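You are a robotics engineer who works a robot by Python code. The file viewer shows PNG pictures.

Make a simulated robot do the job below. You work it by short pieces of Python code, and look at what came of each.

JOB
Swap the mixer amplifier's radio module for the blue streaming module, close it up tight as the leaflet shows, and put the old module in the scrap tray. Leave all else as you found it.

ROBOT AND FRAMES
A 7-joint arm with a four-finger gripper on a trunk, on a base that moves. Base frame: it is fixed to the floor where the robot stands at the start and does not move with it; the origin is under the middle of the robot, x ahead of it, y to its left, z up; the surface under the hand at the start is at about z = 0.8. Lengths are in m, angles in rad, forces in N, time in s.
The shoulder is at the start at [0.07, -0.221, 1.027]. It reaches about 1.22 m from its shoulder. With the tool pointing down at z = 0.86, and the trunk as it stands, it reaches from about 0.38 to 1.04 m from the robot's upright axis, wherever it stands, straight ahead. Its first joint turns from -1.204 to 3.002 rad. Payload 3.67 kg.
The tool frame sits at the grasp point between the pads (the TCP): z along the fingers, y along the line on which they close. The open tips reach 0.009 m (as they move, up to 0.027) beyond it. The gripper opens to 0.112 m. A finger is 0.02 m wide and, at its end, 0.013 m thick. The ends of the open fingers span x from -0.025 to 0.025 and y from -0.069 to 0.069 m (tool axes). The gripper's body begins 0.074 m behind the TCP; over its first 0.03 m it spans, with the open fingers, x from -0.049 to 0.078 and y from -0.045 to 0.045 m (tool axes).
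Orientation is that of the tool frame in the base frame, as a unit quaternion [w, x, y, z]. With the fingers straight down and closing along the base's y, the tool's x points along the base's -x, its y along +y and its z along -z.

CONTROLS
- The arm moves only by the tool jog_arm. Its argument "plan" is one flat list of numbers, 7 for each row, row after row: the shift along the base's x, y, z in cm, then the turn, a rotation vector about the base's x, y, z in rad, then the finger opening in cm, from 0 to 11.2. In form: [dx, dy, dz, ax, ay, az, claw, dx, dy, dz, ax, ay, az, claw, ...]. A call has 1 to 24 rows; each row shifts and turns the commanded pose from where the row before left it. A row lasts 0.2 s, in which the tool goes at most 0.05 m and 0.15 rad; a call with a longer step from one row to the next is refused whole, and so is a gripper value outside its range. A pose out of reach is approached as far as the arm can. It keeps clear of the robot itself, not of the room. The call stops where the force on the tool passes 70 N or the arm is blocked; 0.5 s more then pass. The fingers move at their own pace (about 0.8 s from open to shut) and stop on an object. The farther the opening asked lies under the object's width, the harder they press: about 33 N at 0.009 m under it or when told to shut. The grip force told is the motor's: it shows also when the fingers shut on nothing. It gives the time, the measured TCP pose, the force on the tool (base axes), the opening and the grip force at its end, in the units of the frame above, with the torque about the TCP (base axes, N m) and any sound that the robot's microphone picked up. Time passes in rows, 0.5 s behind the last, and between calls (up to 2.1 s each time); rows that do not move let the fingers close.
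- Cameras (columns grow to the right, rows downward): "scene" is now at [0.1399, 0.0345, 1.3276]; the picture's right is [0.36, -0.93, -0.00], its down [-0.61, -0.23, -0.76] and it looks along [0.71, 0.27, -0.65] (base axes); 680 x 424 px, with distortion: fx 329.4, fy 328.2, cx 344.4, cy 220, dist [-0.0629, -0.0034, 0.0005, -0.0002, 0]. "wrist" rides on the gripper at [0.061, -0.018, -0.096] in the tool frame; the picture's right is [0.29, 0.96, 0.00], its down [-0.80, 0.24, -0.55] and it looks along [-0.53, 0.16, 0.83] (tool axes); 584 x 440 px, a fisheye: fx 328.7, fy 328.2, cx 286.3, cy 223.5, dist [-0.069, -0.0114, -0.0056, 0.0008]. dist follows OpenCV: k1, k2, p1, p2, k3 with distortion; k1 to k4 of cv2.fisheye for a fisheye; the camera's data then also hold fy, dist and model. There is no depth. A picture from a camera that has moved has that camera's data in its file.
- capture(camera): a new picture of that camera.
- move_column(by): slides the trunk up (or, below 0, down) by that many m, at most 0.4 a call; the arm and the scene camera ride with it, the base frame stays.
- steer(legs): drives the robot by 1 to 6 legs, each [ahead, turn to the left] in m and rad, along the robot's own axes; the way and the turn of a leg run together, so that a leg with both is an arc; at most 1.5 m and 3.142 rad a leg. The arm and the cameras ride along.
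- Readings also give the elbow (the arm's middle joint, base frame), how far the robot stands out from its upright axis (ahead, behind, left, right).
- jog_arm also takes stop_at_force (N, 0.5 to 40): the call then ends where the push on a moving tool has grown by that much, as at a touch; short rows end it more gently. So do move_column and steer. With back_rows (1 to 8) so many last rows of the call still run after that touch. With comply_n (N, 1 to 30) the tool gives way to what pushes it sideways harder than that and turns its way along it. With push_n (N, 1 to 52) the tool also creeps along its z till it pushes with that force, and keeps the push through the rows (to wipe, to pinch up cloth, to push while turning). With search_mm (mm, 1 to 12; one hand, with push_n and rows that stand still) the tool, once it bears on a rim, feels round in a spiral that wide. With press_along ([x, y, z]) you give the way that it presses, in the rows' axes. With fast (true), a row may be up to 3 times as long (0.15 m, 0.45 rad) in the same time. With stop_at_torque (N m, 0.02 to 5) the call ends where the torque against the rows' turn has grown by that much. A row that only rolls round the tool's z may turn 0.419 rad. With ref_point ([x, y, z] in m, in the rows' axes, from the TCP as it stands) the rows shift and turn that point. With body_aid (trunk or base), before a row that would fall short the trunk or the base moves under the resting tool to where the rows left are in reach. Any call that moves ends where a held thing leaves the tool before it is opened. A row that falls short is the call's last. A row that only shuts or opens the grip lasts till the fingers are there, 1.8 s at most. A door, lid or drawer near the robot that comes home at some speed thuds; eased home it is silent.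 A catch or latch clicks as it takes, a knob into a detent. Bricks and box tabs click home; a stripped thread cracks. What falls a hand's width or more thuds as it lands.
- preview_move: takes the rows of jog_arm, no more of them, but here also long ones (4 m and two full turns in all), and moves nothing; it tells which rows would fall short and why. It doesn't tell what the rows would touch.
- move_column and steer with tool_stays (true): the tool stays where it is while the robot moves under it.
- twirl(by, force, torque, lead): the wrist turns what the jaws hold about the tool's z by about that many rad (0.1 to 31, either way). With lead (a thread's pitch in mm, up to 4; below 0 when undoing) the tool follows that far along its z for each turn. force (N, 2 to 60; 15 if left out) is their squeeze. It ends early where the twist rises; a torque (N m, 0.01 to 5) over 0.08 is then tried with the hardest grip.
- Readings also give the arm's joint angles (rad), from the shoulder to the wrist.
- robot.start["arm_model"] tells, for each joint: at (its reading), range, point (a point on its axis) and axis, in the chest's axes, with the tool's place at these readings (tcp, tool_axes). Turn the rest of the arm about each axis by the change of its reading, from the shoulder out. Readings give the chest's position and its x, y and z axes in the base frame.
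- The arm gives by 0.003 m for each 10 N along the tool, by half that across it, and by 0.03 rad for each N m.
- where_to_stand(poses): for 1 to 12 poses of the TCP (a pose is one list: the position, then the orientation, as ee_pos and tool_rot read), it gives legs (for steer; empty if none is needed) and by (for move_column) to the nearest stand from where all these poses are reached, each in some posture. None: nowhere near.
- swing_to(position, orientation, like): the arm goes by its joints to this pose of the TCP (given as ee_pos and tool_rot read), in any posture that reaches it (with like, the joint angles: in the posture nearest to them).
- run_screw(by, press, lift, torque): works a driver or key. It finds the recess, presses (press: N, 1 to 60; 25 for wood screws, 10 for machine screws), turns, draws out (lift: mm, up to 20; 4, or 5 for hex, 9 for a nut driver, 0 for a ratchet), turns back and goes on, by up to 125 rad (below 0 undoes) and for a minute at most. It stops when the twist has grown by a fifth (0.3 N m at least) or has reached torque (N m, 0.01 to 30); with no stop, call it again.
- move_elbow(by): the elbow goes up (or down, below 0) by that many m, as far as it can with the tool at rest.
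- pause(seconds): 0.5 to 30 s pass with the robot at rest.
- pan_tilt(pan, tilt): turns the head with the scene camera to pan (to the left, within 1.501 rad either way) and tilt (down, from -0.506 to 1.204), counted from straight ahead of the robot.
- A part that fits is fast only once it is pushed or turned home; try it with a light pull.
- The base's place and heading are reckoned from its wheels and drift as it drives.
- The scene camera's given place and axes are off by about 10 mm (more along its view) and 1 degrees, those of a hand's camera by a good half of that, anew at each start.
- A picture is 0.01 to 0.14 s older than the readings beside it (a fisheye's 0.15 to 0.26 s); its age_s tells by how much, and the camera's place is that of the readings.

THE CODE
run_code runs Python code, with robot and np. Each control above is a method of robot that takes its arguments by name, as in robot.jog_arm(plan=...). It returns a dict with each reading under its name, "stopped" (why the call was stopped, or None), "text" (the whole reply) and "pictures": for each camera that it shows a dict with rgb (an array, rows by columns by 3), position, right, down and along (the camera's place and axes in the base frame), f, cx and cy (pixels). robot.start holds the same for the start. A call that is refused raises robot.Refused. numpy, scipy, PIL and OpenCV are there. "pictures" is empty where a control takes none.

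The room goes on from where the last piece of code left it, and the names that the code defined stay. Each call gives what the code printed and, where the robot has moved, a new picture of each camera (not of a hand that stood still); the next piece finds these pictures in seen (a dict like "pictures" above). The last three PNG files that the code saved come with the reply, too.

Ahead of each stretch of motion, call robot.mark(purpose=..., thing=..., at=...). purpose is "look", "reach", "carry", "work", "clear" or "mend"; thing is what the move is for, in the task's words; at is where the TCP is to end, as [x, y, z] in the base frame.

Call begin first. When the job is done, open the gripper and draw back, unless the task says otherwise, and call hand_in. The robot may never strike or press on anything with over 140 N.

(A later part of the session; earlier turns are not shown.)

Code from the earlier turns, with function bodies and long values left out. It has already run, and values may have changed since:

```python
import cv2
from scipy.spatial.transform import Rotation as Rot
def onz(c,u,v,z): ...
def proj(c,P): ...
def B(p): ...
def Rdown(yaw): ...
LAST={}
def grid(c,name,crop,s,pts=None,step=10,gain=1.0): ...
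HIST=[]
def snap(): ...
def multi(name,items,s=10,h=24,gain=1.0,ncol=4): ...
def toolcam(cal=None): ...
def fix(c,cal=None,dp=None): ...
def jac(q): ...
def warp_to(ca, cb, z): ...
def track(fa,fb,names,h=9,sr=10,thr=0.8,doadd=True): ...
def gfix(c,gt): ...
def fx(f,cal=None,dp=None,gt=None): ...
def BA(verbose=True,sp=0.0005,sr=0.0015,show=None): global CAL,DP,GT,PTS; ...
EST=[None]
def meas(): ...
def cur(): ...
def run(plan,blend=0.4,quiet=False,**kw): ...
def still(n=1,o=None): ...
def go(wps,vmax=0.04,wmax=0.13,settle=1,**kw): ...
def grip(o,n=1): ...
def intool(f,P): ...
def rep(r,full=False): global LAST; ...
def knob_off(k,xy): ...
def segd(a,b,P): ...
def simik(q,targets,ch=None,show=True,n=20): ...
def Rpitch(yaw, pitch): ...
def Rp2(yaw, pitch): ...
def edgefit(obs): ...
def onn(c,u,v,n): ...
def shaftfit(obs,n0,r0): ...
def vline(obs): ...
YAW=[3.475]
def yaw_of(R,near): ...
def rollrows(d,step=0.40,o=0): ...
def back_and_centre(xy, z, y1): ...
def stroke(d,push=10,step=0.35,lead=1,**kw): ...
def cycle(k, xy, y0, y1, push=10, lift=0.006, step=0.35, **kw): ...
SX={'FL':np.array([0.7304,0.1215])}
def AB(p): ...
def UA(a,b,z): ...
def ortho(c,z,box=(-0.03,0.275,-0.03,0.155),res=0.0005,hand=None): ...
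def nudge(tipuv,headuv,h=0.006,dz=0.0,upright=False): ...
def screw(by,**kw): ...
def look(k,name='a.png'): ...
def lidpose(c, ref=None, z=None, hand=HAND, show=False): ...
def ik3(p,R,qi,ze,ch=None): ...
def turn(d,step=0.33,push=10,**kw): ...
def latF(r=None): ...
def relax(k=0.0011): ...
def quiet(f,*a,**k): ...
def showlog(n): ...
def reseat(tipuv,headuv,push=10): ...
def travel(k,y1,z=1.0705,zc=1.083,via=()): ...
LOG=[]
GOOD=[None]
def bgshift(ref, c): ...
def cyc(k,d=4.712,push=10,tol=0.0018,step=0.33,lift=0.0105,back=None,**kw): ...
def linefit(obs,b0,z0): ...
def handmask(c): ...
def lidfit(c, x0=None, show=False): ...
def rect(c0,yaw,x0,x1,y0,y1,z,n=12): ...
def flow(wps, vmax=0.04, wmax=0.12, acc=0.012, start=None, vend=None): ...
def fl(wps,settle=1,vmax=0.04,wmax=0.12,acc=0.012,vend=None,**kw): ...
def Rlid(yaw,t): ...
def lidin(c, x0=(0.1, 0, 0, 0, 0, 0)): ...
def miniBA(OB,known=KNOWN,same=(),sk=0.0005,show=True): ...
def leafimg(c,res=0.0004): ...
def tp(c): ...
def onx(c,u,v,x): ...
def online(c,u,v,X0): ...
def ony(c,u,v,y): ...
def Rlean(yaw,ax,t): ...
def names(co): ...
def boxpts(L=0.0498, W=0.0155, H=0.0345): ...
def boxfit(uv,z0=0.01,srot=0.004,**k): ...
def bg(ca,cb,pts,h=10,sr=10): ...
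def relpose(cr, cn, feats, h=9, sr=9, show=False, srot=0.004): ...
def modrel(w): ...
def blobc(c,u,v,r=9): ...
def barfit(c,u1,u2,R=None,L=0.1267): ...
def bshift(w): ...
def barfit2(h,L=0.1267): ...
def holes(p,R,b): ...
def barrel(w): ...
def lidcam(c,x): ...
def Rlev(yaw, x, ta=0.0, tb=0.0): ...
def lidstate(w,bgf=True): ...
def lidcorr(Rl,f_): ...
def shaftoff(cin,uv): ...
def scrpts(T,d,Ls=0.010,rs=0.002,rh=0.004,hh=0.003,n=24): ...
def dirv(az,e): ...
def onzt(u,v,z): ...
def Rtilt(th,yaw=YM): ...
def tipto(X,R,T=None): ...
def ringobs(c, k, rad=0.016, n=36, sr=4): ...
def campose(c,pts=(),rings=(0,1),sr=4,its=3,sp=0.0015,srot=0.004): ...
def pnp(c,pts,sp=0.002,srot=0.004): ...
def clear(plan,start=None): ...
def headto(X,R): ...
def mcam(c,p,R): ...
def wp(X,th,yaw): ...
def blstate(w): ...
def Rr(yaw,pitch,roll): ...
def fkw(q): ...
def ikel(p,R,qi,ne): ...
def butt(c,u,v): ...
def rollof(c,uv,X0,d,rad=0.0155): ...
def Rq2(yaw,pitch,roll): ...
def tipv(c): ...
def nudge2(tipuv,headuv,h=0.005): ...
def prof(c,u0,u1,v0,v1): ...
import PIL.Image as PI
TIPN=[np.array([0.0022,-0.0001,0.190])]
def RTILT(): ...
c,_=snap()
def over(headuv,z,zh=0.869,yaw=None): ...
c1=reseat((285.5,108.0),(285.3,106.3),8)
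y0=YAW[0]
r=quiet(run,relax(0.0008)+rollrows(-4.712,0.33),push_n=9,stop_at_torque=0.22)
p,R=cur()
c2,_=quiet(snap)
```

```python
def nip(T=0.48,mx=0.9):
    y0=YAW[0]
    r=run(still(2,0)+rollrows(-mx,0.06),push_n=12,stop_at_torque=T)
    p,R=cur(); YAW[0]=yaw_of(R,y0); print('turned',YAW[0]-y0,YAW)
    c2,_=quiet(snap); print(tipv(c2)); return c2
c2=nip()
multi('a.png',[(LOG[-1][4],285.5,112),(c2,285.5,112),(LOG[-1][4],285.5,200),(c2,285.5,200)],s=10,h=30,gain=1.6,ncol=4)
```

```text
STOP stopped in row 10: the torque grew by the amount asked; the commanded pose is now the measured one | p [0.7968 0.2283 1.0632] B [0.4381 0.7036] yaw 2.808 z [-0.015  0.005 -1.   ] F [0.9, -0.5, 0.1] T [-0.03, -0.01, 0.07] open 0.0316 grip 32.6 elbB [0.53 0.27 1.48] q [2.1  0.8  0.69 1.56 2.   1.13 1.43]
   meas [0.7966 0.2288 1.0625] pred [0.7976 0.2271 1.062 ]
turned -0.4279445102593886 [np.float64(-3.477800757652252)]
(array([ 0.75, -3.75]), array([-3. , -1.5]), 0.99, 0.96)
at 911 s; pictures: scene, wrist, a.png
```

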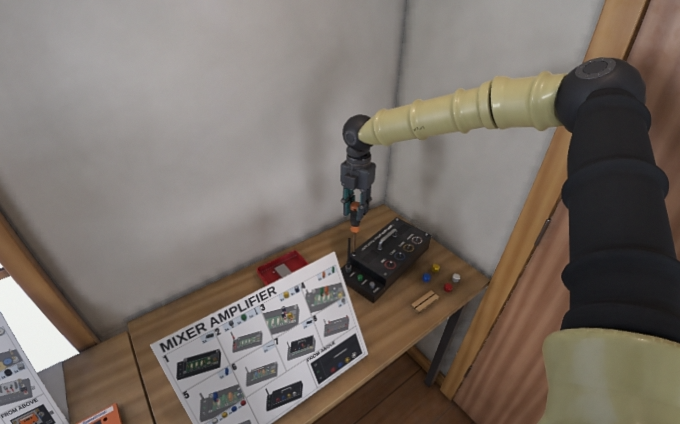

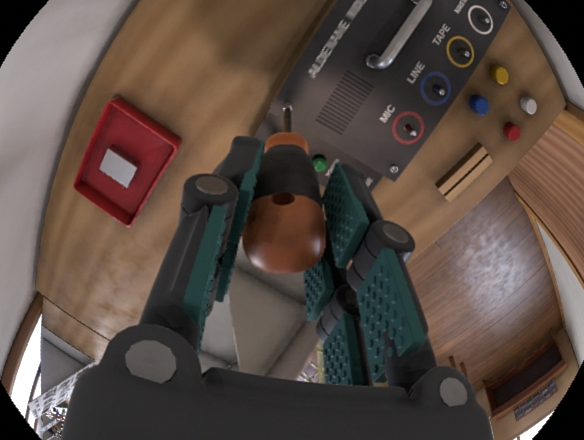

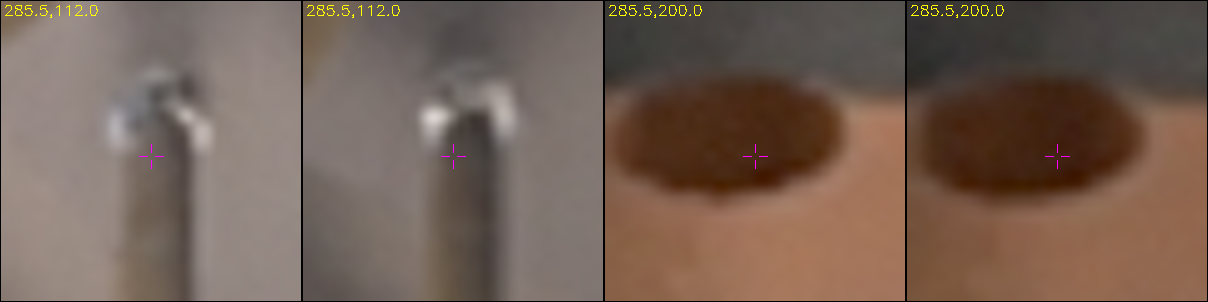

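```python
for k in SX: print(k,B([*SX[k],0.87]))
print(onzt(286.8,107.2,0.1895))
```

```text
FL [0.4605 0.5798 0.87  ]
BL [0.4379 0.7023 0.87  ]
BR [0.6768 0.747  0.87  ]
FR [0.7   0.625 0.87 ]
[0.0038 0.0006 0.1895]
at 911 s; pictures: none, as the robot has not moved
```

```python
TIPN[0]=np.array([0.0035,0.0004,0.1895])
def travel2(k,y1,z=1.0725,zc=1.087,step=0.022):
    p_,R_=cur(); y0=yaw_of(R_,YAW[0])
    tgt=np.array([*SX[k],z]); tgt[:2]-=(Rdown(y1)@RTILT()@TIPN[0])[:2]
    plan=[[0,0,0.3,0,0,0.01,0],[0,0,0.7,0,0,0,0],[0,0,(zc-p_[2])*100-1.0,0,0,0,0]]
    n=int(np.ceil(np.linalg.norm(tgt[:2]-p_[:2])/step))+1; dy=np.clip(y1-y0-0.01,-0.11*(n-1),0.11*(n-1)); pre=y1-y0-0.01-dy
    if abs(pre)>0.01: plan+=rollrows(pre)
    p1=np.array([*p_[:2],zc]); R1=Rot.from_rotvec([0,0,pre+0.01]).as_matrix()@R_
    plan+=flow([(np.array([*(p1[:2]+(tgt[:2]-p1[:2])*0.5),zc]),Rdown(y1-dy/2)@RTILT(),0),(np.array([*tgt[:2],zc-0.002]),Rdown(y1)@RTILT(),0)],vmax=step*1.25,wmax=0.145,acc=0.012,start=(p1,R1))
    print(len(plan),'rows',clear(plan))
    r=run(plan); YAW[0]=y1; EST[0]=None
    if r['stopped']: return r
    if r['elbow'][2]>1.38: rep(robot.move_elbow(by=-(r['elbow'][2]-1.29))); EST[0]=None
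    return go([(tgt,Rdown(y1)@RTILT(),0)],vmax=0.006,settle=2)
def look2(name='a.png'):
    c_,_=snap(); print(tipv(c_))
    m=proj(toolcam(),[TIPN[0],TIPN[0]+RTILT().T@np.array([0,0,cur()[0][2]-1.0655])]); print(m)
    grid(c_,name,(265,88,305,128),16,m.tolist(),step=5,gain=1.6); return c_
robot.mark(purpose="reach",thing="back right lid screw",at=[1.003,0.1005,1.0725])
r=travel2('BR',0.70)
c=look2()
```

```text
22 rows {'ant': 0.058, 'shaft': 0.184, 'handle': 0.147, 'FLscrew': 0.191}
 | p [0.9839 0.1104 1.0841] B [0.656  0.7416] yaw 0.576 z [ 0.021  0.008 -1.   ] F [-0.3, 0.4, -0.7] T [-0.03, -0.02, -0.01] open 0.0316 grip 32.5 elbB [0.56 0.27 1.36] q [ 1.74  0.91  1.25  1.04  1.75  1.43 -3.01]
    ['out of reach, approached as far as the arm can: row 21 (row 21: joint 7 at its end (1 is at the shoulder); short by 0.011 m and 0.052 rad)']
   meas [0.9839 0.1105 1.0844] pred [1.0029 0.1004 1.085 ]
 | p [0.9846 0.1106 1.0819] B [0.6564 0.7422] yaw 0.582 z [ 0.018  0.01  -1.   ] F [-1.1, -0.7, -0.9] T [0.02, -0.01, 0.04] open 0.0316 grip 32.8 elbB [0.56 0.26 1.32] q [ 1.59  0.92  1.51  1.03  1.6   1.52 -3.01]
    ['out of reach, approached as far as the arm can: row 1 (row 1: joint 7 at its end (1 is at the shoulder); short by 0.004 m and 0.017 rad)']
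   meas [0.985  0.1104 1.082 ] pred [1.0029 0.1004 1.0725]
snap 219
(array([-0.5 , -3.75]), array([-2.75, -1.25]), 0.99, 0.96)
[[286.4513 107.435 ]
 [286.5388 103.2461]]
at 917 s; pictures: scene, wrist, a.png
```

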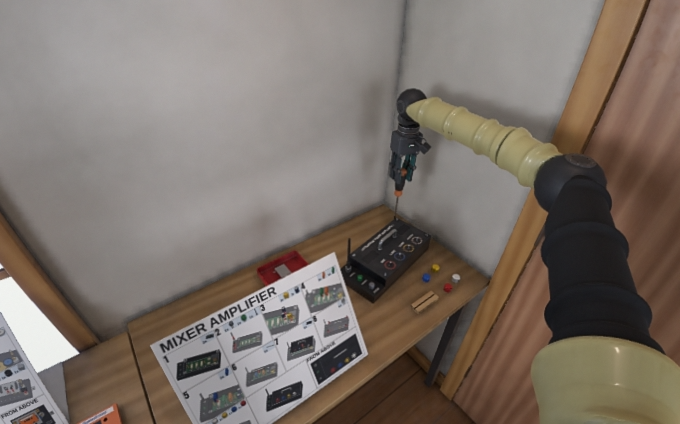

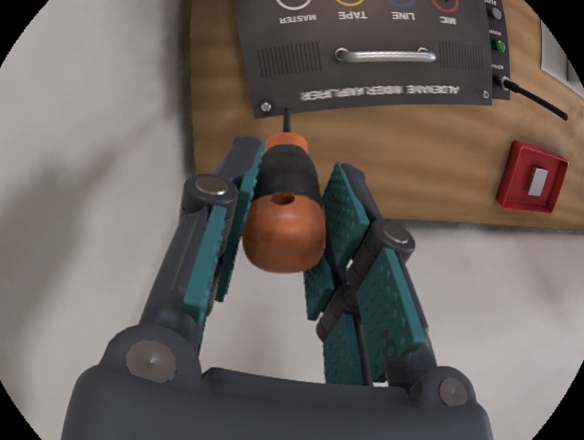

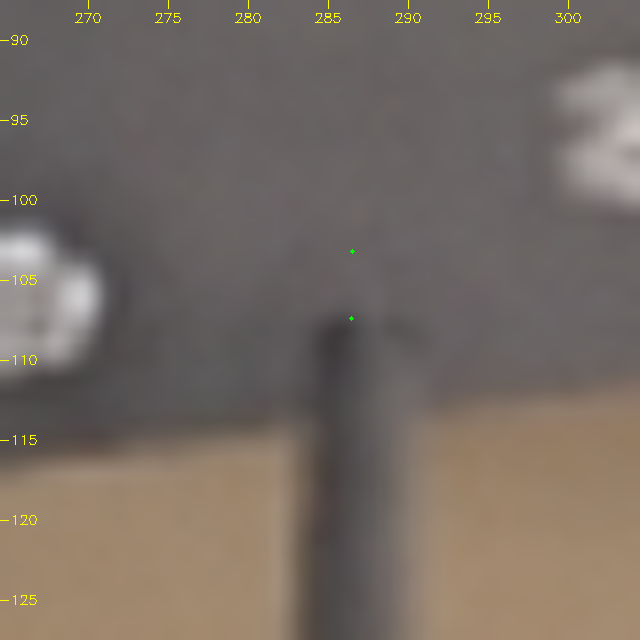

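```python
for l in LOG:
    if l[0] in('BR','FR'): print(l[0],np.round(l[1],4),'dy %.2f'%l[2],'y start %.2f end %.2f'%(yaw_of(l[3]['R'],1.0),yaw_of(l[4]['R'],1.0)))
f_=fix(c)
for uv in ((191,20),(190,80),(192,150)): print(B(onz(f_,*uv,0.80)))
print(onz(f_,265.8,106.3,0.869),SX['BR'])
```

```text
FR [ 0.9385 -0.008   1.0676] dy 0.00 y start -2.09 end -2.09
FR [ 0.9389 -0.0058  1.0658] dy 3.14 y start -2.09 end 1.05
FR [ 0.9393 -0.0067  1.0661] dy 3.14 y start -2.09 end 1.05
FR [ 0.9386 -0.0049  1.067 ] dy 3.14 y start -2.09 end 1.05
FR [ 0.9387 -0.0064  1.0673] dy 3.15 y start -2.09 end 1.05
FR [ 0.9379 -0.0055  1.0671] dy 3.14 y start -2.09 end 1.05
FR [ 0.9382 -0.0051  1.0671] dy 3.14 y start -2.09 end 1.05
FR [ 0.9384 -0.006   1.0674] dy 3.15 y start -2.09 end 1.05
FR [ 0.9387 -0.0043  1.0707] dy 0.00 y start -2.09 end -2.09
[0.7718 0.6524 0.8   ]
[0.7736 0.7306 0.8   ]
[0.7765 0.8243 0.8   ]
[1.0044 0.1011 0.869 ] [1.003  0.1005]
at 917 s; pictures: none, as the robot has not moved
```

```python
ims=[]
for h_ in HIST[-34:]:
    cw,cs=h_
    y=yaw_of(cw['R'],1.0)
    if 1.2<y<1.7 and len(ims)<2:
        tcp=cw['p']; axp=tcp-cw['R'][:,2]*0.11
        vd=axp-cs['position']; vd[2]=0; vd/=np.linalg.norm(vd); side=np.array([vd[1],-vd[0],0])
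        pts=[axp+side*s for s in (0,0.06,0.08,0.10)]+[axp-side*s for s in (0.06,)]
        uv_=proj(cs,pts); print(y,uv_.round(1).tolist(), np.arctan2(side[1],side[0]))
        u0,v0=uv_[0].astype(int)
        im=cv2.resize(cs['rgb'][v0-35:v0+45,u0-45:u0+55],None,fx=7,fy=7,interpolation=cv2.INTER_CUBIC).copy()
        for a_,b_ in uv_: cv2.circle(im,(int((a_-u0+45+.5)*7),int((b_-v0+35+.5)*7)),3,(255,0,0),-1)
        ims.append(im)
PI.fromarray(np.hstack(ims)).save('a.png')
```

```text
1.6174941535086673 [[402.1, 187.2], [427.0, 190.0], [435.4, 191.0], [443.8, 192.0], [377.7, 184.4]] -1.5933477362557715
1.6160283929410484 [[401.6, 190.1], [426.3, 192.9], [434.7, 193.9], [443.1, 194.9], [377.3, 187.3]] -1.5928409082582495
at 917 s; pictures: a.png
```

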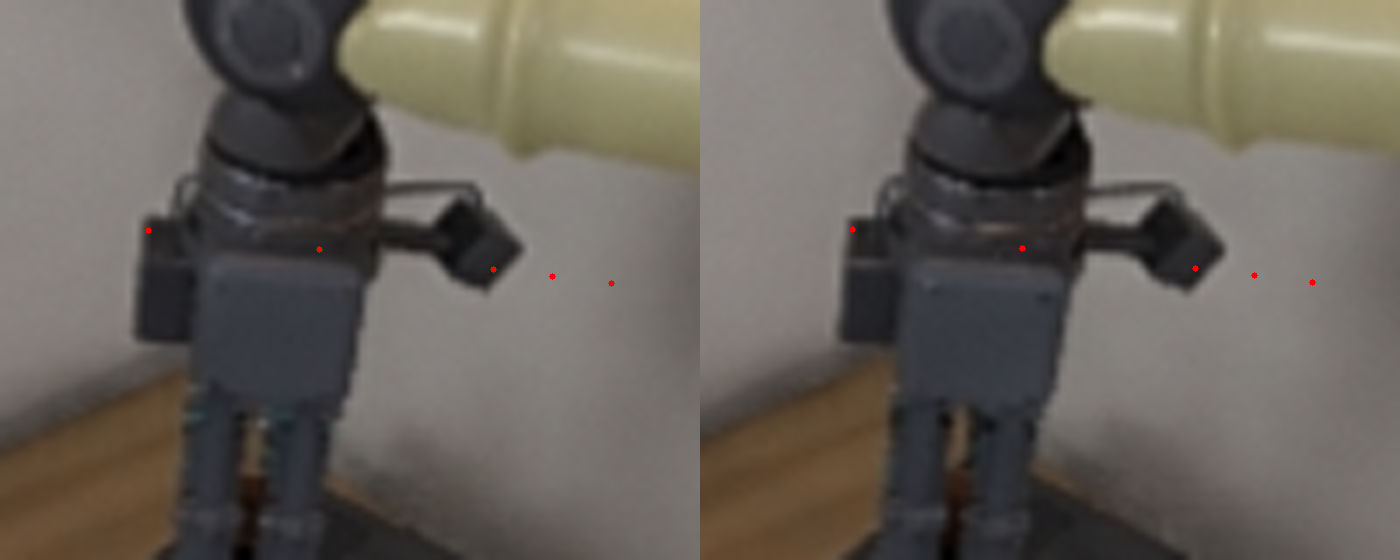

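```python
EST[0]=None; YAW[0]=0.58
p2,R2=over((265.8,106.3),1.0715,yaw=0.30)
r=go([(p2+[0,0,0.005],R2,0,0.008),(p2,R2,0,0.005)],settle=2); YAW[0]=0.30
c=look2()
```

```text
head [1.0038 0.1013 0.8692] tcp [1.0037 0.1013 1.0715]
 | p [1.004  0.1021 1.073 ] B [0.6765 0.7489] yaw 0.301 z [ 0.016  0.    -1.   ] F [-0.7, -0.5, -1.8] T [0.05, 0.0, -0.01] open 0.0316 grip 32.6 elbB [0.55 0.28 1.31] q [ 1.59  0.89  1.5   0.94  1.6   1.52 -2.78]
    ['mean force: [-0.25, -0.06, -1.15]']
   meas [1.0046 0.1017 1.0726] pred [1.0037 0.1013 1.0715]
snap 220
(array([-0.25, -3.75]), array([-2.75, -1.25]), 0.98, 0.93)
[[286.4513 107.435 ]
 [286.4865 105.7472]]
at 919 s; pictures: scene, wrist, a.png
```

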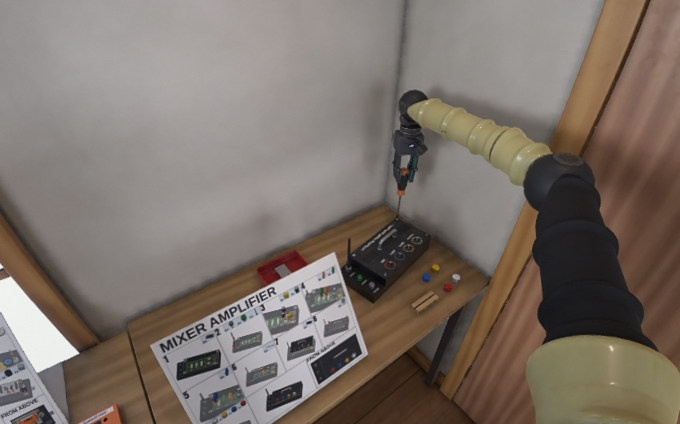

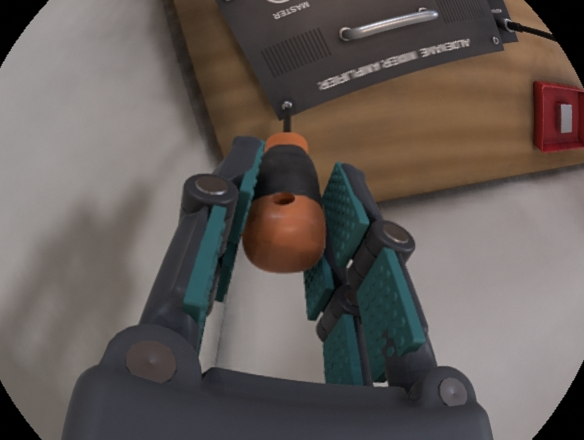

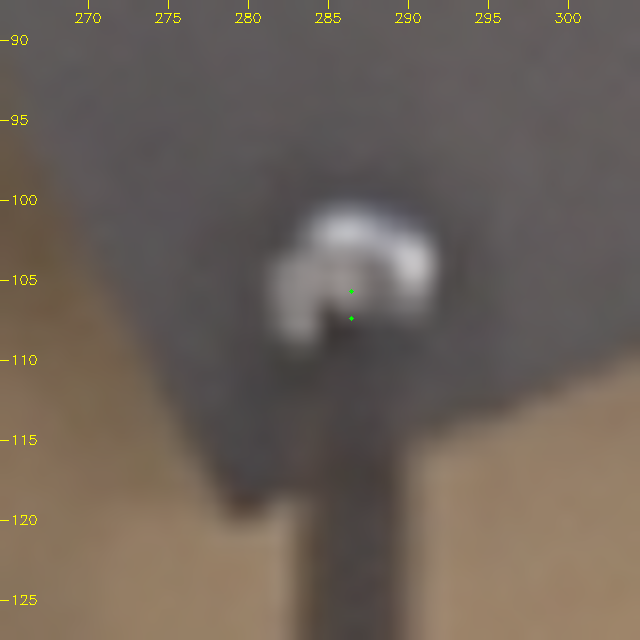

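```python
robot.mark(purpose="work",thing="back right lid screw",at=[1.0035,0.101,1.0615])
dl=cur()[1]@np.array([0.0011,0.0004,0])
r=run([[dl[0]*100,dl[1]*100,0,0,0,0,0]]+still(4,0),push_n=8)
c1,_=quiet(snap); print(latF(),tipv(c1))
multi('a.png',[(c,285.5,110),(c1,285.5,110)],s=14,h=30,gain=1.6,ncol=2)
```

```text
| p [1.0031 0.1012 1.0652] B [0.6764 0.7476] yaw 0.299 z [ 0.023 -0.003 -1.   ] F [1.0, -1.1, 5.4] T [-0.21, -0.15, -0.01] open 0.0316 grip 32.9 elbB [0.55 0.28 1.31] q [ 1.58  0.89  1.49  0.95  1.6   1.5  -2.78]
    ['mean force: [0.75, -0.51, 2.77]']
   meas [1.003  0.1019 1.0656] pred [1.0029 0.1015 1.0719]
[ 0.8065 -1.129   0.    ] (array([ 0.  , -3.75]), array([-2.5, -1.5]), 0.98, 0.94)
at 920 s; pictures: scene, wrist, a.png
```

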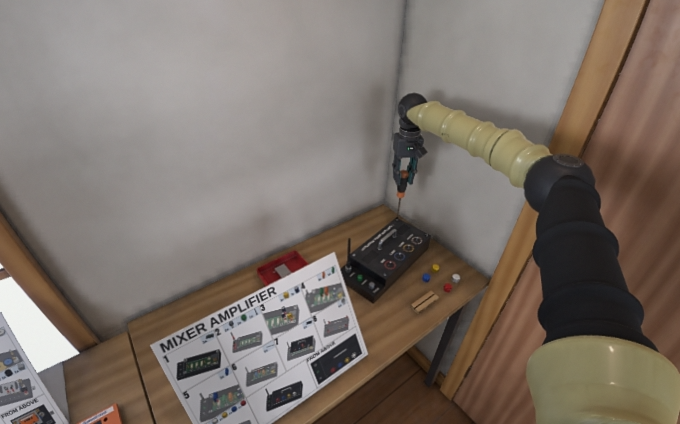

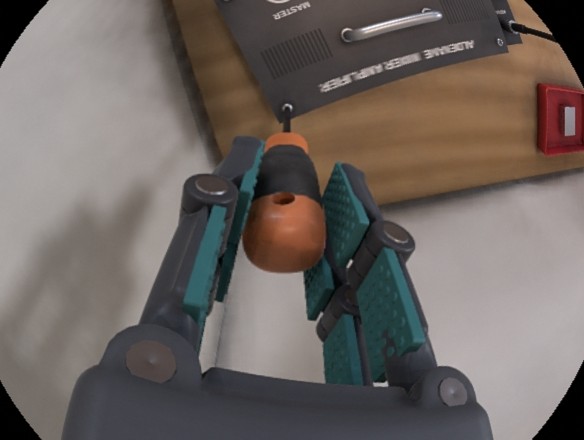

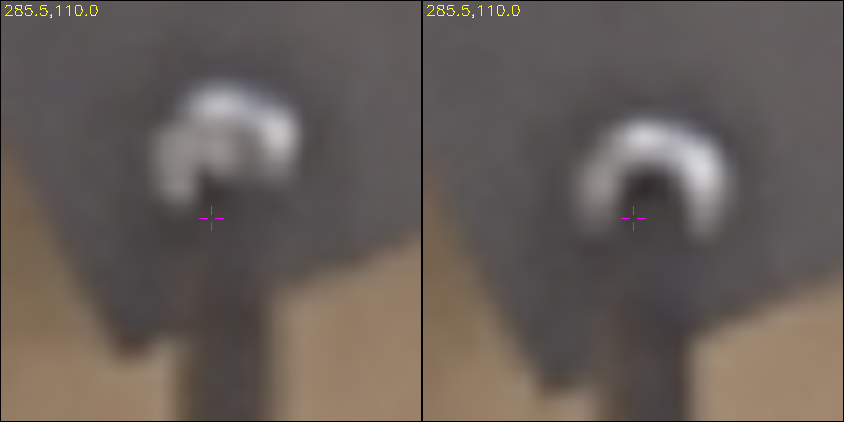

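```python
GOOD[0]=c1; y0=YAW[0]
r=run(relax(0.0008)+rollrows(-4.712,0.3),push_n=9,stop_at_torque=0.22)
p,R=cur(); YAW[0]=yaw_of(R,y0-4.712 if not r['stopped'] else y0-2.3)
c2,_=quiet(snap); LOG.append(('BR',p.copy(),YAW[0]-y0,c1,c2))
print(YAW,p,latF(),tipv(c2),r['stopped'],r['torque'])
showlog(1)
```

```text
| p [1.0034 0.1009 1.0632] B [0.6768 0.7476] yaw 1.875 z [ 0.007  0.022 -1.   ] F [0.7, -0.1, 9.2] T [-0.03, -0.23, 0.02] open 0.0316 grip 32.3 elbB [0.55 0.28 1.33] q [1.66 0.88 1.31 0.94 1.74 1.44 1.91]
   meas [1.0039 0.1    1.0644] pred [1.0037 0.101  1.0656]
[np.float64(-4.409749925987887)] [1.0039 0.1    1.0644] [ 1.2366 -0.1613  0.    ] (array([ 0.25, -4.  ]), array([-3.  , -1.25]), 0.98, 0.95) None [-0.03, -0.23, 0.02]
at 924 s; pictures: scene, wrist, a.png
```

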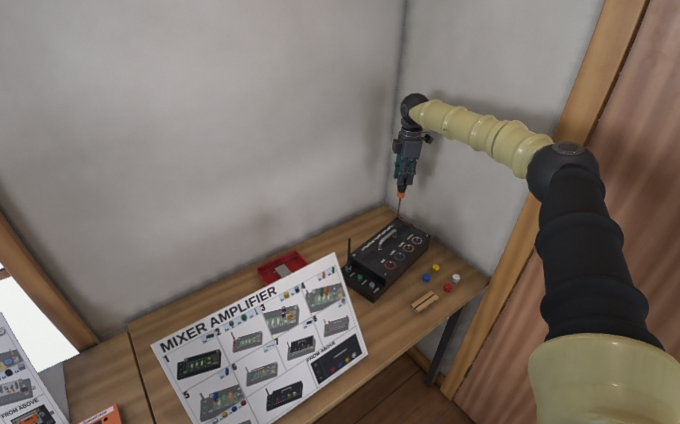

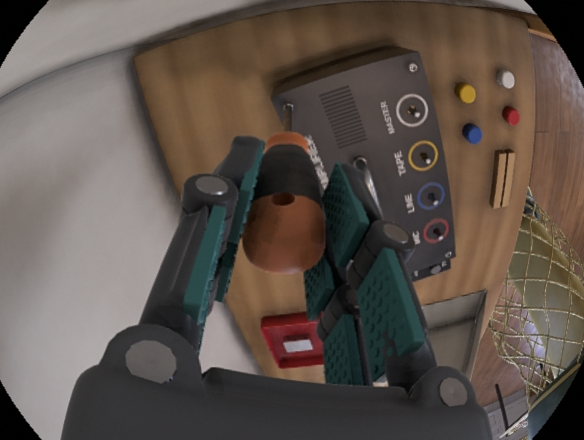

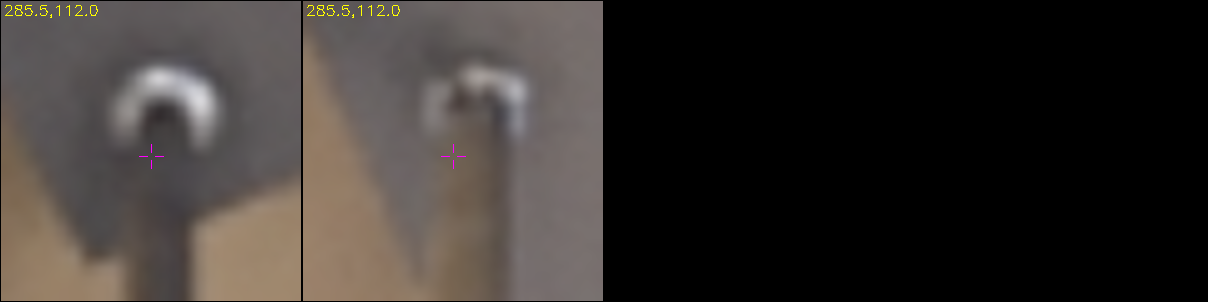

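```python
for i in range(5):
    ok=cyc('BR',d=-4.712,push=10 if i>2 else 9,step=0.33 if i<3 else 0.3,stop_at_torque=0.25)
    if not ok or LAST['torque'][2]>0.1: break
print(YAW); showlog(i+1)
```

```text
seat 1.0647 end 1.0637 xy [1.0048 0.1001] turn -4.71 Fseat [ 0.3 -0.2] Fend [0.6 0.1] Fz 10.8 Tz 0.02 open 0.0316 [-2.75 -1.25] elb z 1.35 None [] reseat [ 0.4 -0.8] from 1.0664
seat 1.0640 end 1.0635 xy [1.0056 0.1002] turn -4.71 Fseat [ 0.8 -0.1] Fend [-0.1 -0.8] Fz 9.1 Tz 0.02 open 0.0316 [-2.75 -1.5 ] elb z 1.37 None [] 
seat 1.0636 end 1.0621 xy [1.0042 0.101 ] turn -4.71 Fseat [-0.   0.3] Fend [ 0.3 -0.5] Fz 8.9 Tz -0.02 open 0.0316 [-2.75 -1.75] elb z 1.38 None [] 
seat 1.0627 end 1.0625 xy [1.0051 0.1006] turn -4.71 Fseat [-0.1 -0.3] Fend [-0.7 -0.4] Fz 9.0 Tz 0.01 open 0.0316 [-2.75 -1.75] elb z 1.39 None [] 
seat 1.0622 end 1.0624 xy [1.0057 0.1004] turn -2.19 Fseat [-0.2  0.2] Fend [-0.1  0.3] Fz 1.4 Tz 0.0 open 0.0316 [-3.   -1.75] elb z 1.36 stopped in row 9: the torque grew by the amount asked; the c [] 
[np.float64(-1.8856677744644093)]
at 965 s; pictures: scene, wrist, a.png
```

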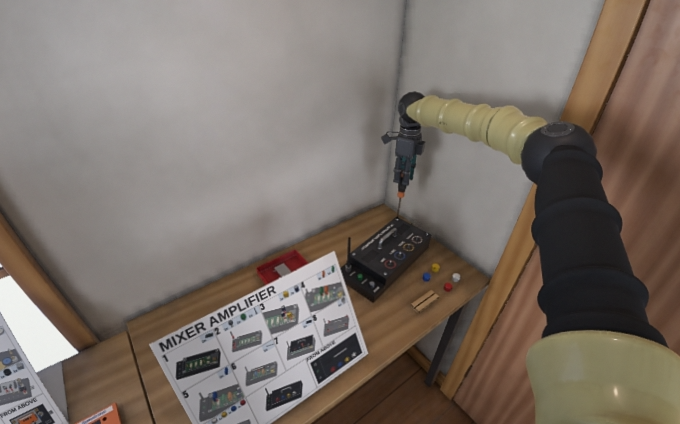

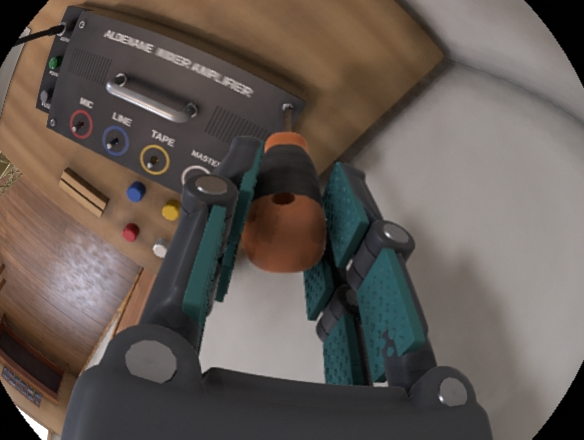

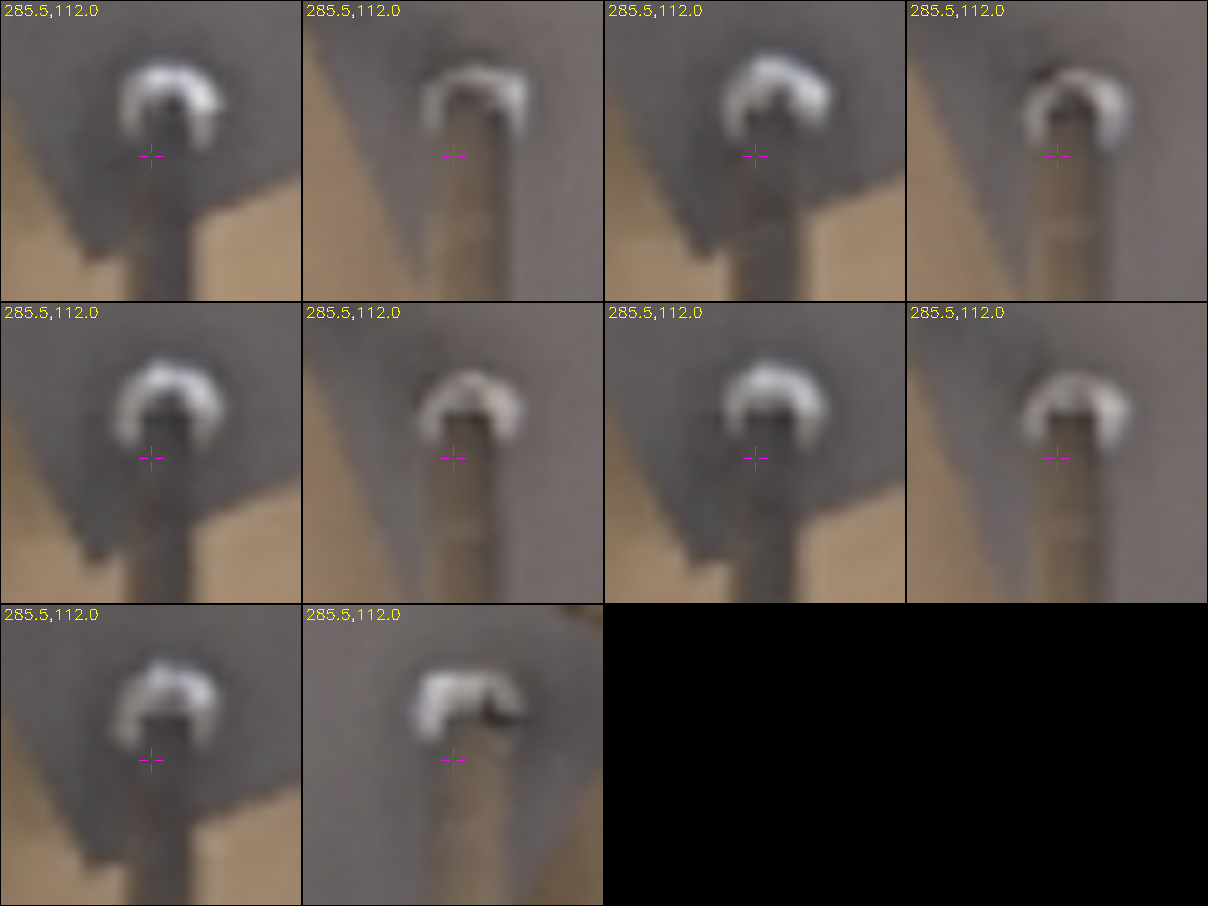

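```python
c2=nip()
if LAST['stopped'] and 'torque grew' in LAST['stopped']:
    TIPN[0]=np.array([0.0036,0.0005,0.1897])
    robot.mark(purpose="reach",thing="front right lid screw",at=[0.939,-0.0056,1.0725])
    SX['FR']=(0.9392,-0.0056)
    r=travel2('FR',0.25,z=1.0725,zc=1.083)
    c=look2()
```

```text
STOP stopped in row 11: the torque grew by the amount asked; the commanded pose is now the measured one | p [1.0052 0.1006 1.063 ] B [0.6784 0.7486] yaw -2.351 z [-0.016 -0.004 -1.   ] F [-0.7, -0.3, 1.5] T [0.02, 0.07, 0.06] open 0.0316 grip 32.7 elbB [0.54 0.3  1.37] q [ 1.78  0.83  1.03  0.91  1.93  1.38 -0.19]
   meas [1.0057 0.1007 1.0625] pred [1.0057 0.1004 1.0624]
turned -0.4660128925382816 [np.float64(-2.351680667002691)]
(array([ 1.  , -3.75]), array([-2.75, -2.  ]), 0.99, 0.97)
14 rows {'ant': 0.263, 'shaft': 0.184, 'handle': 0.148, 'FLscrew': 0.277}
 | p [ 0.9391 -0.0059  1.0793] B [0.7007 0.6252] yaw 0.247 z [ 0.011  0.005 -1.   ] F [-0.3, -0.5, -0.7] T [-0.02, -0.01, -0.02] open 0.0316 grip 32.6 elbB [0.6  0.16 1.37] q [ 1.86  1.13  1.12  1.28  1.74  1.41 -2.68]
   meas [ 0.9393 -0.0053  1.0792] pred [ 0.9391 -0.0056  1.081 ]
 | p [ 0.9376 -0.0049  1.0717] B [0.699 0.625] yaw 0.253 z [ 0.024  0.003 -1.   ] F [0.2, -0.2, -0.8] T [-0.01, -0.02, 0.0] open 0.0316 grip 32.7 elbB [0.6  0.15 1.36] q [ 1.86  1.14  1.11  1.28  1.73  1.4  -2.68]
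    ['mean force: [0.09, -0.08, -0.86]']
   meas [ 0.9381 -0.0054  1.0719] pred [ 0.9391 -0.0056  1.0725]
snap 235
(array([-0.25, -3.75]), array([-2.25, -1.75]), 0.99, 0.95)
[[286.59   107.3152]
 [286.6289 105.5474]]
at 974 s; pictures: scene, wrist, a.png
```

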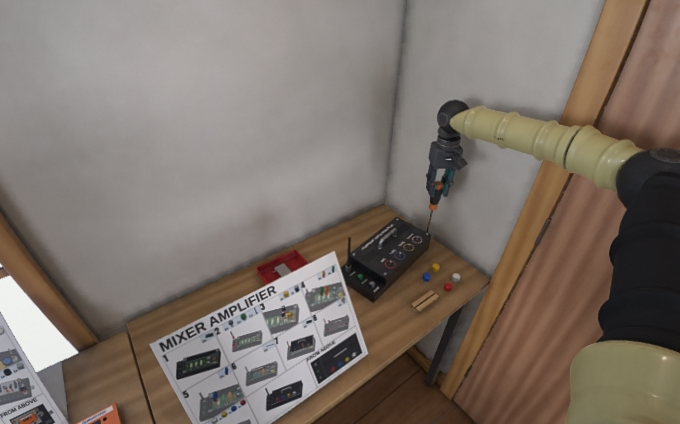

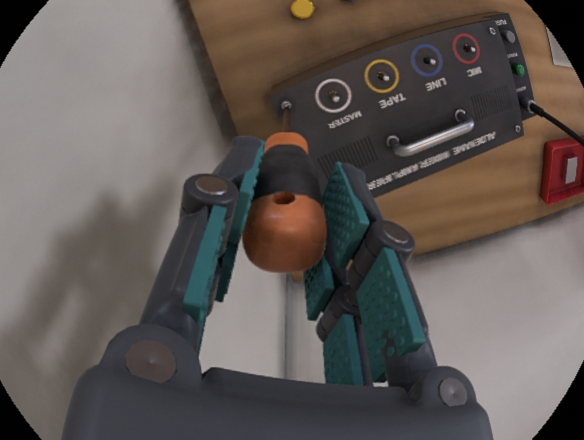

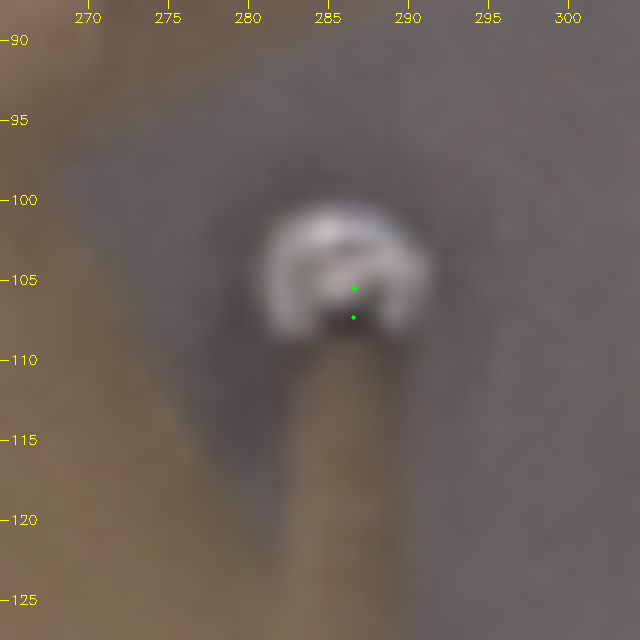

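```python
robot.mark(purpose="work",thing="front right lid screw",at=[0.939,-0.0056,1.0615])
dl=cur()[1]@np.array([0.0005,-0.0007,0])
r=run([[dl[0]*100,dl[1]*100,0,0,0,0,0]]+still(4,0),push_n=8)
c1,_=quiet(snap); print(latF(),tipv(c1))
multi('a.png',[(c,285.5,110),(c1,285.5,110)],s=14,h=30,gain=1.6,ncol=2)
```

```text
| p [ 0.9382 -0.0056  1.0663] B [0.6999 0.6248] yaw 0.253 z [ 0.028  0.006 -1.   ] F [-1.0, 0.0, 8.1] T [-0.06, -0.07, 0.03] open 0.0316 grip 32.3 elbB [0.6  0.15 1.36] q [ 1.85  1.14  1.11  1.28  1.73  1.38 -2.68]
    ['mean force: [-0.03, -0.05, 4.05]']
   meas [ 0.9377 -0.0058  1.067 ] pred [ 0.9384 -0.0063  1.0722]
[ 0.3763 -0.3226  0.    ] (array([ 0., -4.]), array([-2.  , -1.75]), 0.99, 0.95)
at 975 s; pictures: scene, wrist, a.png
```

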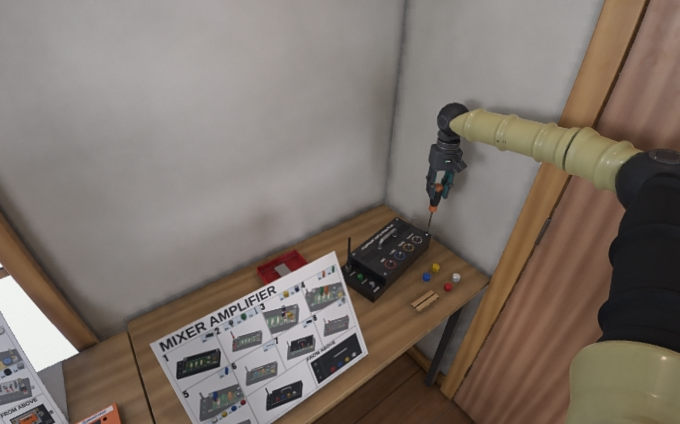

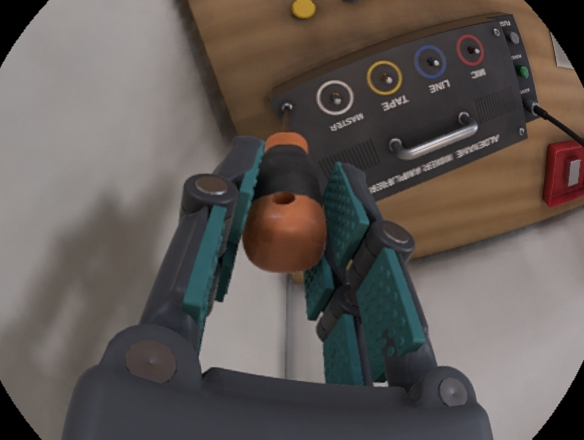

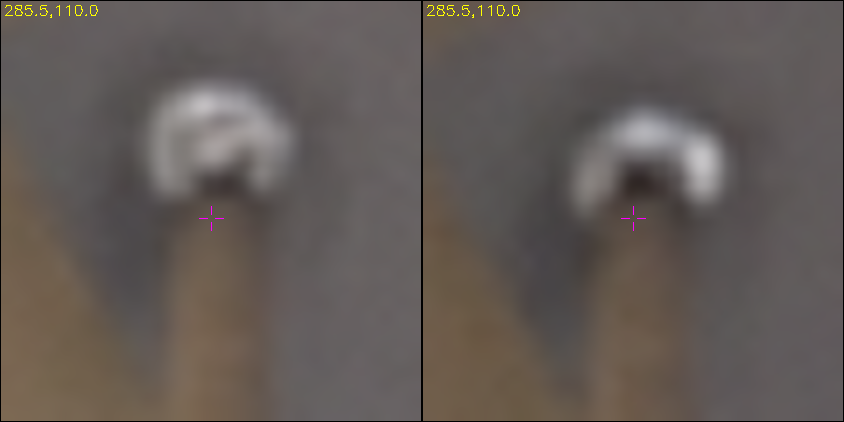

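```python
GOOD[0]=c1; y0=YAW[0]
r=quiet(run,relax(0.0008)+rollrows(-np.pi,0.32),push_n=9,stop_at_torque=0.22)
p,R=cur(); YAW[0]=yaw_of(R,y0-np.pi if not r['stopped'] else y0-1.5)
c2,_=quiet(snap); LOG.append(('FR',p.copy(),YAW[0]-y0,c1,c2))
print(YAW,p,latF(),tipv(c2),r['stopped'],r['torque'])
if not r['stopped']:
    for i in range(3):
        ok=cyc('FR',d=-np.pi,push=9,step=0.32,stop_at_torque=0.25)
        if not ok or LAST['torque'][2]>0.1: break
print(YAW); showlog(4)
```

```text
[np.float64(-2.8888330180818342)] [ 0.9389 -0.0043  1.0651] [ 1.3441 -0.2688  0.    ] (array([ 1.  , -4.75]), array([-3., -1.]), 0.99, 0.95) None [-0.05, -0.25, -0.03]
NOT SEATED z0 1.0651 z 1.0679 [ 0.1613 -0.6452  0.    ] None reseat [0.6 0.8] from 1.0680
[np.float64(0.2527596355079589)]
at 984 s; pictures: scene, wrist, a.png
```

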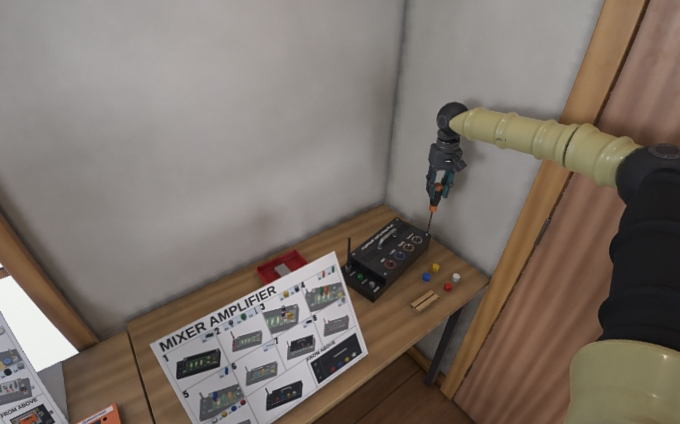

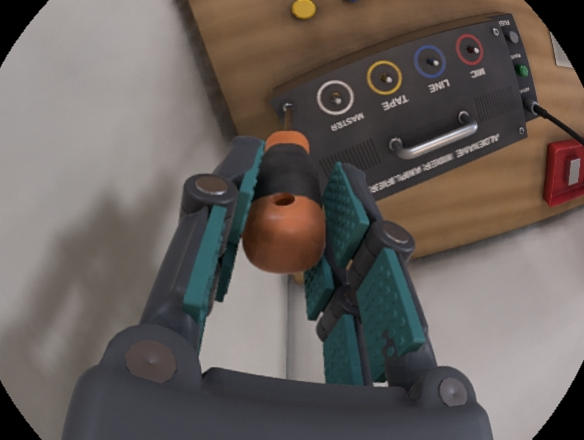

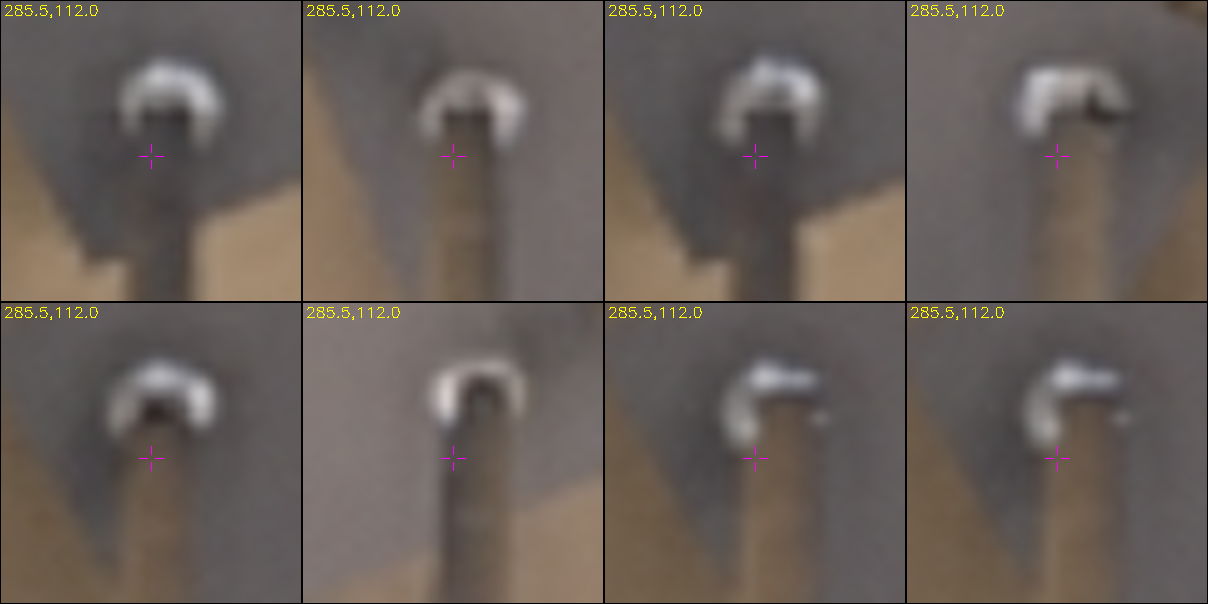

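```python
print(LAST['text'].split('\n')[1:6]); print(onzt(288.4,105.6,0.1895), cur())
c1=reseat((288.4,105.9),(287.3,107.9),9); print(latF(),tipv(c1))
multi('a.png',[(LOG[-1][3],285.5,110),(c1,285.5,110)],s=14,h=30,gain=1.6,ncol=2)
```

```text
['ee_pos: [0.9371, -0.006, 1.068]', 'tool_rot: [0.012, -0.123, 0.992, -0.002]', 'wrist_force: [0.0, -1.5, 9.1]', 'mean force: [0.11, -0.16, 5.48]', 'torque: [-0.12, -0.03, -0.03]']
[0.0057 0.0016 0.1895] (array([ 0.9374, -0.0059,  1.0679]), array([[-0.9695, -0.2438,  0.0245],
       [-0.2439,  0.9698, -0.0015],
       [-0.0234, -0.0074, -0.9997]]))
nudge [ 0.0023 -0.0006  0.0001]
 | p [ 0.9409 -0.0057  1.0641] B [0.7019 0.6266] yaw 0.249 z [ 0.026  0.003 -1.   ] F [0.8, -1.1, 7.0] T [0.09, -0.13, -0.01] open 0.0316 grip 33.5 elbB [0.6  0.15 1.37] q [ 1.88  1.12  1.05  1.28  1.75  1.36 -2.68]
    ['mean force: [0.85, 0.64, 3.61]']
   meas [ 0.9407 -0.0052  1.0646] pred [ 0.9397 -0.0063  1.0715]
[0.6989 0.4839 0.    ] (array([ 0.5 , -4.75]), array([-2.5 , -0.75]), 0.98, 0.94)
at 986 s; pictures: scene, wrist, a.png
```

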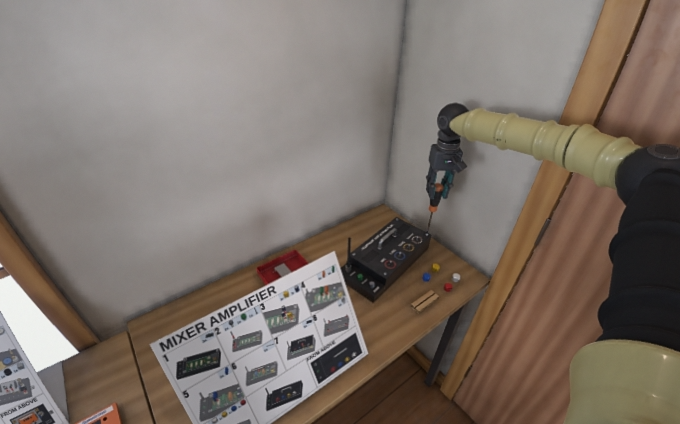

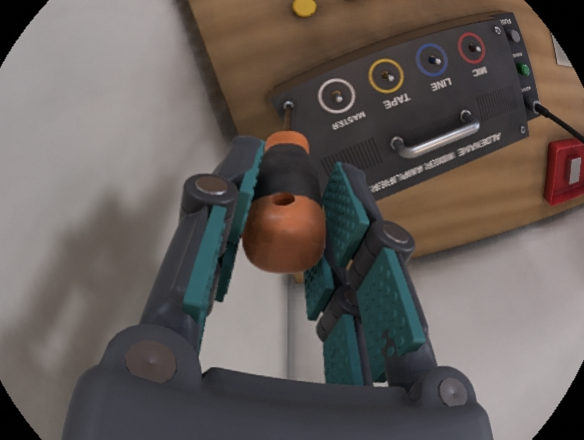

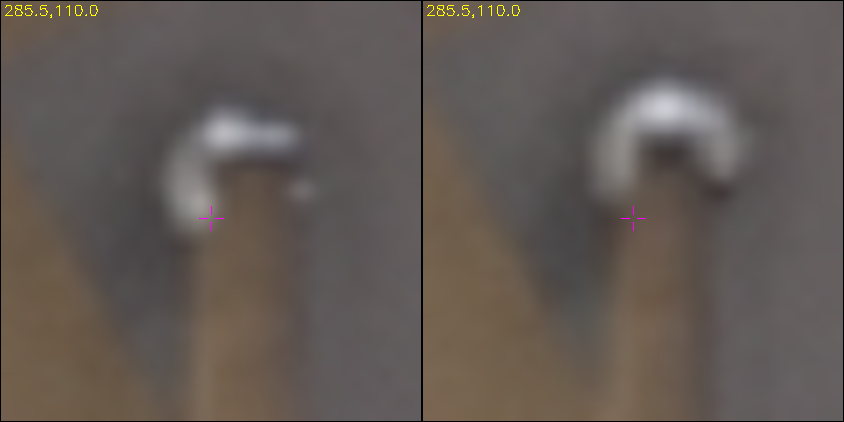

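```python
y0=YAW[0]
r=quiet(run,[[-0.12,0.03,0,0,-0.009,0,0]]+rollrows(-np.pi,0.32),push_n=9,stop_at_torque=0.25)
p,R=cur(); YAW[0]=yaw_of(R,y0-np.pi if not r['stopped'] else y0-1.5)
c2,_=quiet(snap); LOG.append(('FR',p.copy(),YAW[0]-y0,c1,c2))
print(YAW,p,R[:,2],latF(),tipv(c2),r['stopped'],r['torque'])
GOOD[0]=None
if not r['stopped']:
    for i in range(2):
        ok=cyc('FR',d=-np.pi,push=9,step=0.32,stop_at_torque=0.25)
        if not ok or LAST['torque'][2]>0.1: break
print(YAW); showlog(3)
```

```text
[np.float64(-2.8904298374402844)] [ 0.9398 -0.0045  1.0645] [-0.0297  0.0018 -0.9996] [0.7527 0.8602 0.    ] (array([ 1., -5.]), array([-3.25, -0.5 ]), 0.99, 0.96) None [0.16, -0.14, 0.0]
seat 1.0645 end 1.0642 xy [ 0.94   -0.0048] turn -3.14 Fseat [ 0.5 -0.6] Fend [-0.2  1. ] Fz 7.8 Tz 0.01 open 0.0316 [-3.25 -0.5 ] elb z 1.40 None [] 
seat 1.0642 end 1.0629 xy [ 0.9401 -0.0053] turn -3.15 Fseat [ 0.3 -0.2] Fend [-0.2  0.8] Fz 8.3 Tz 0.02 open 0.0316 [-3.25 -0.5 ] elb z 1.41 None [] 
[np.float64(-2.8915610181807256)]
at 1001 s; pictures: scene, wrist, a.png
```

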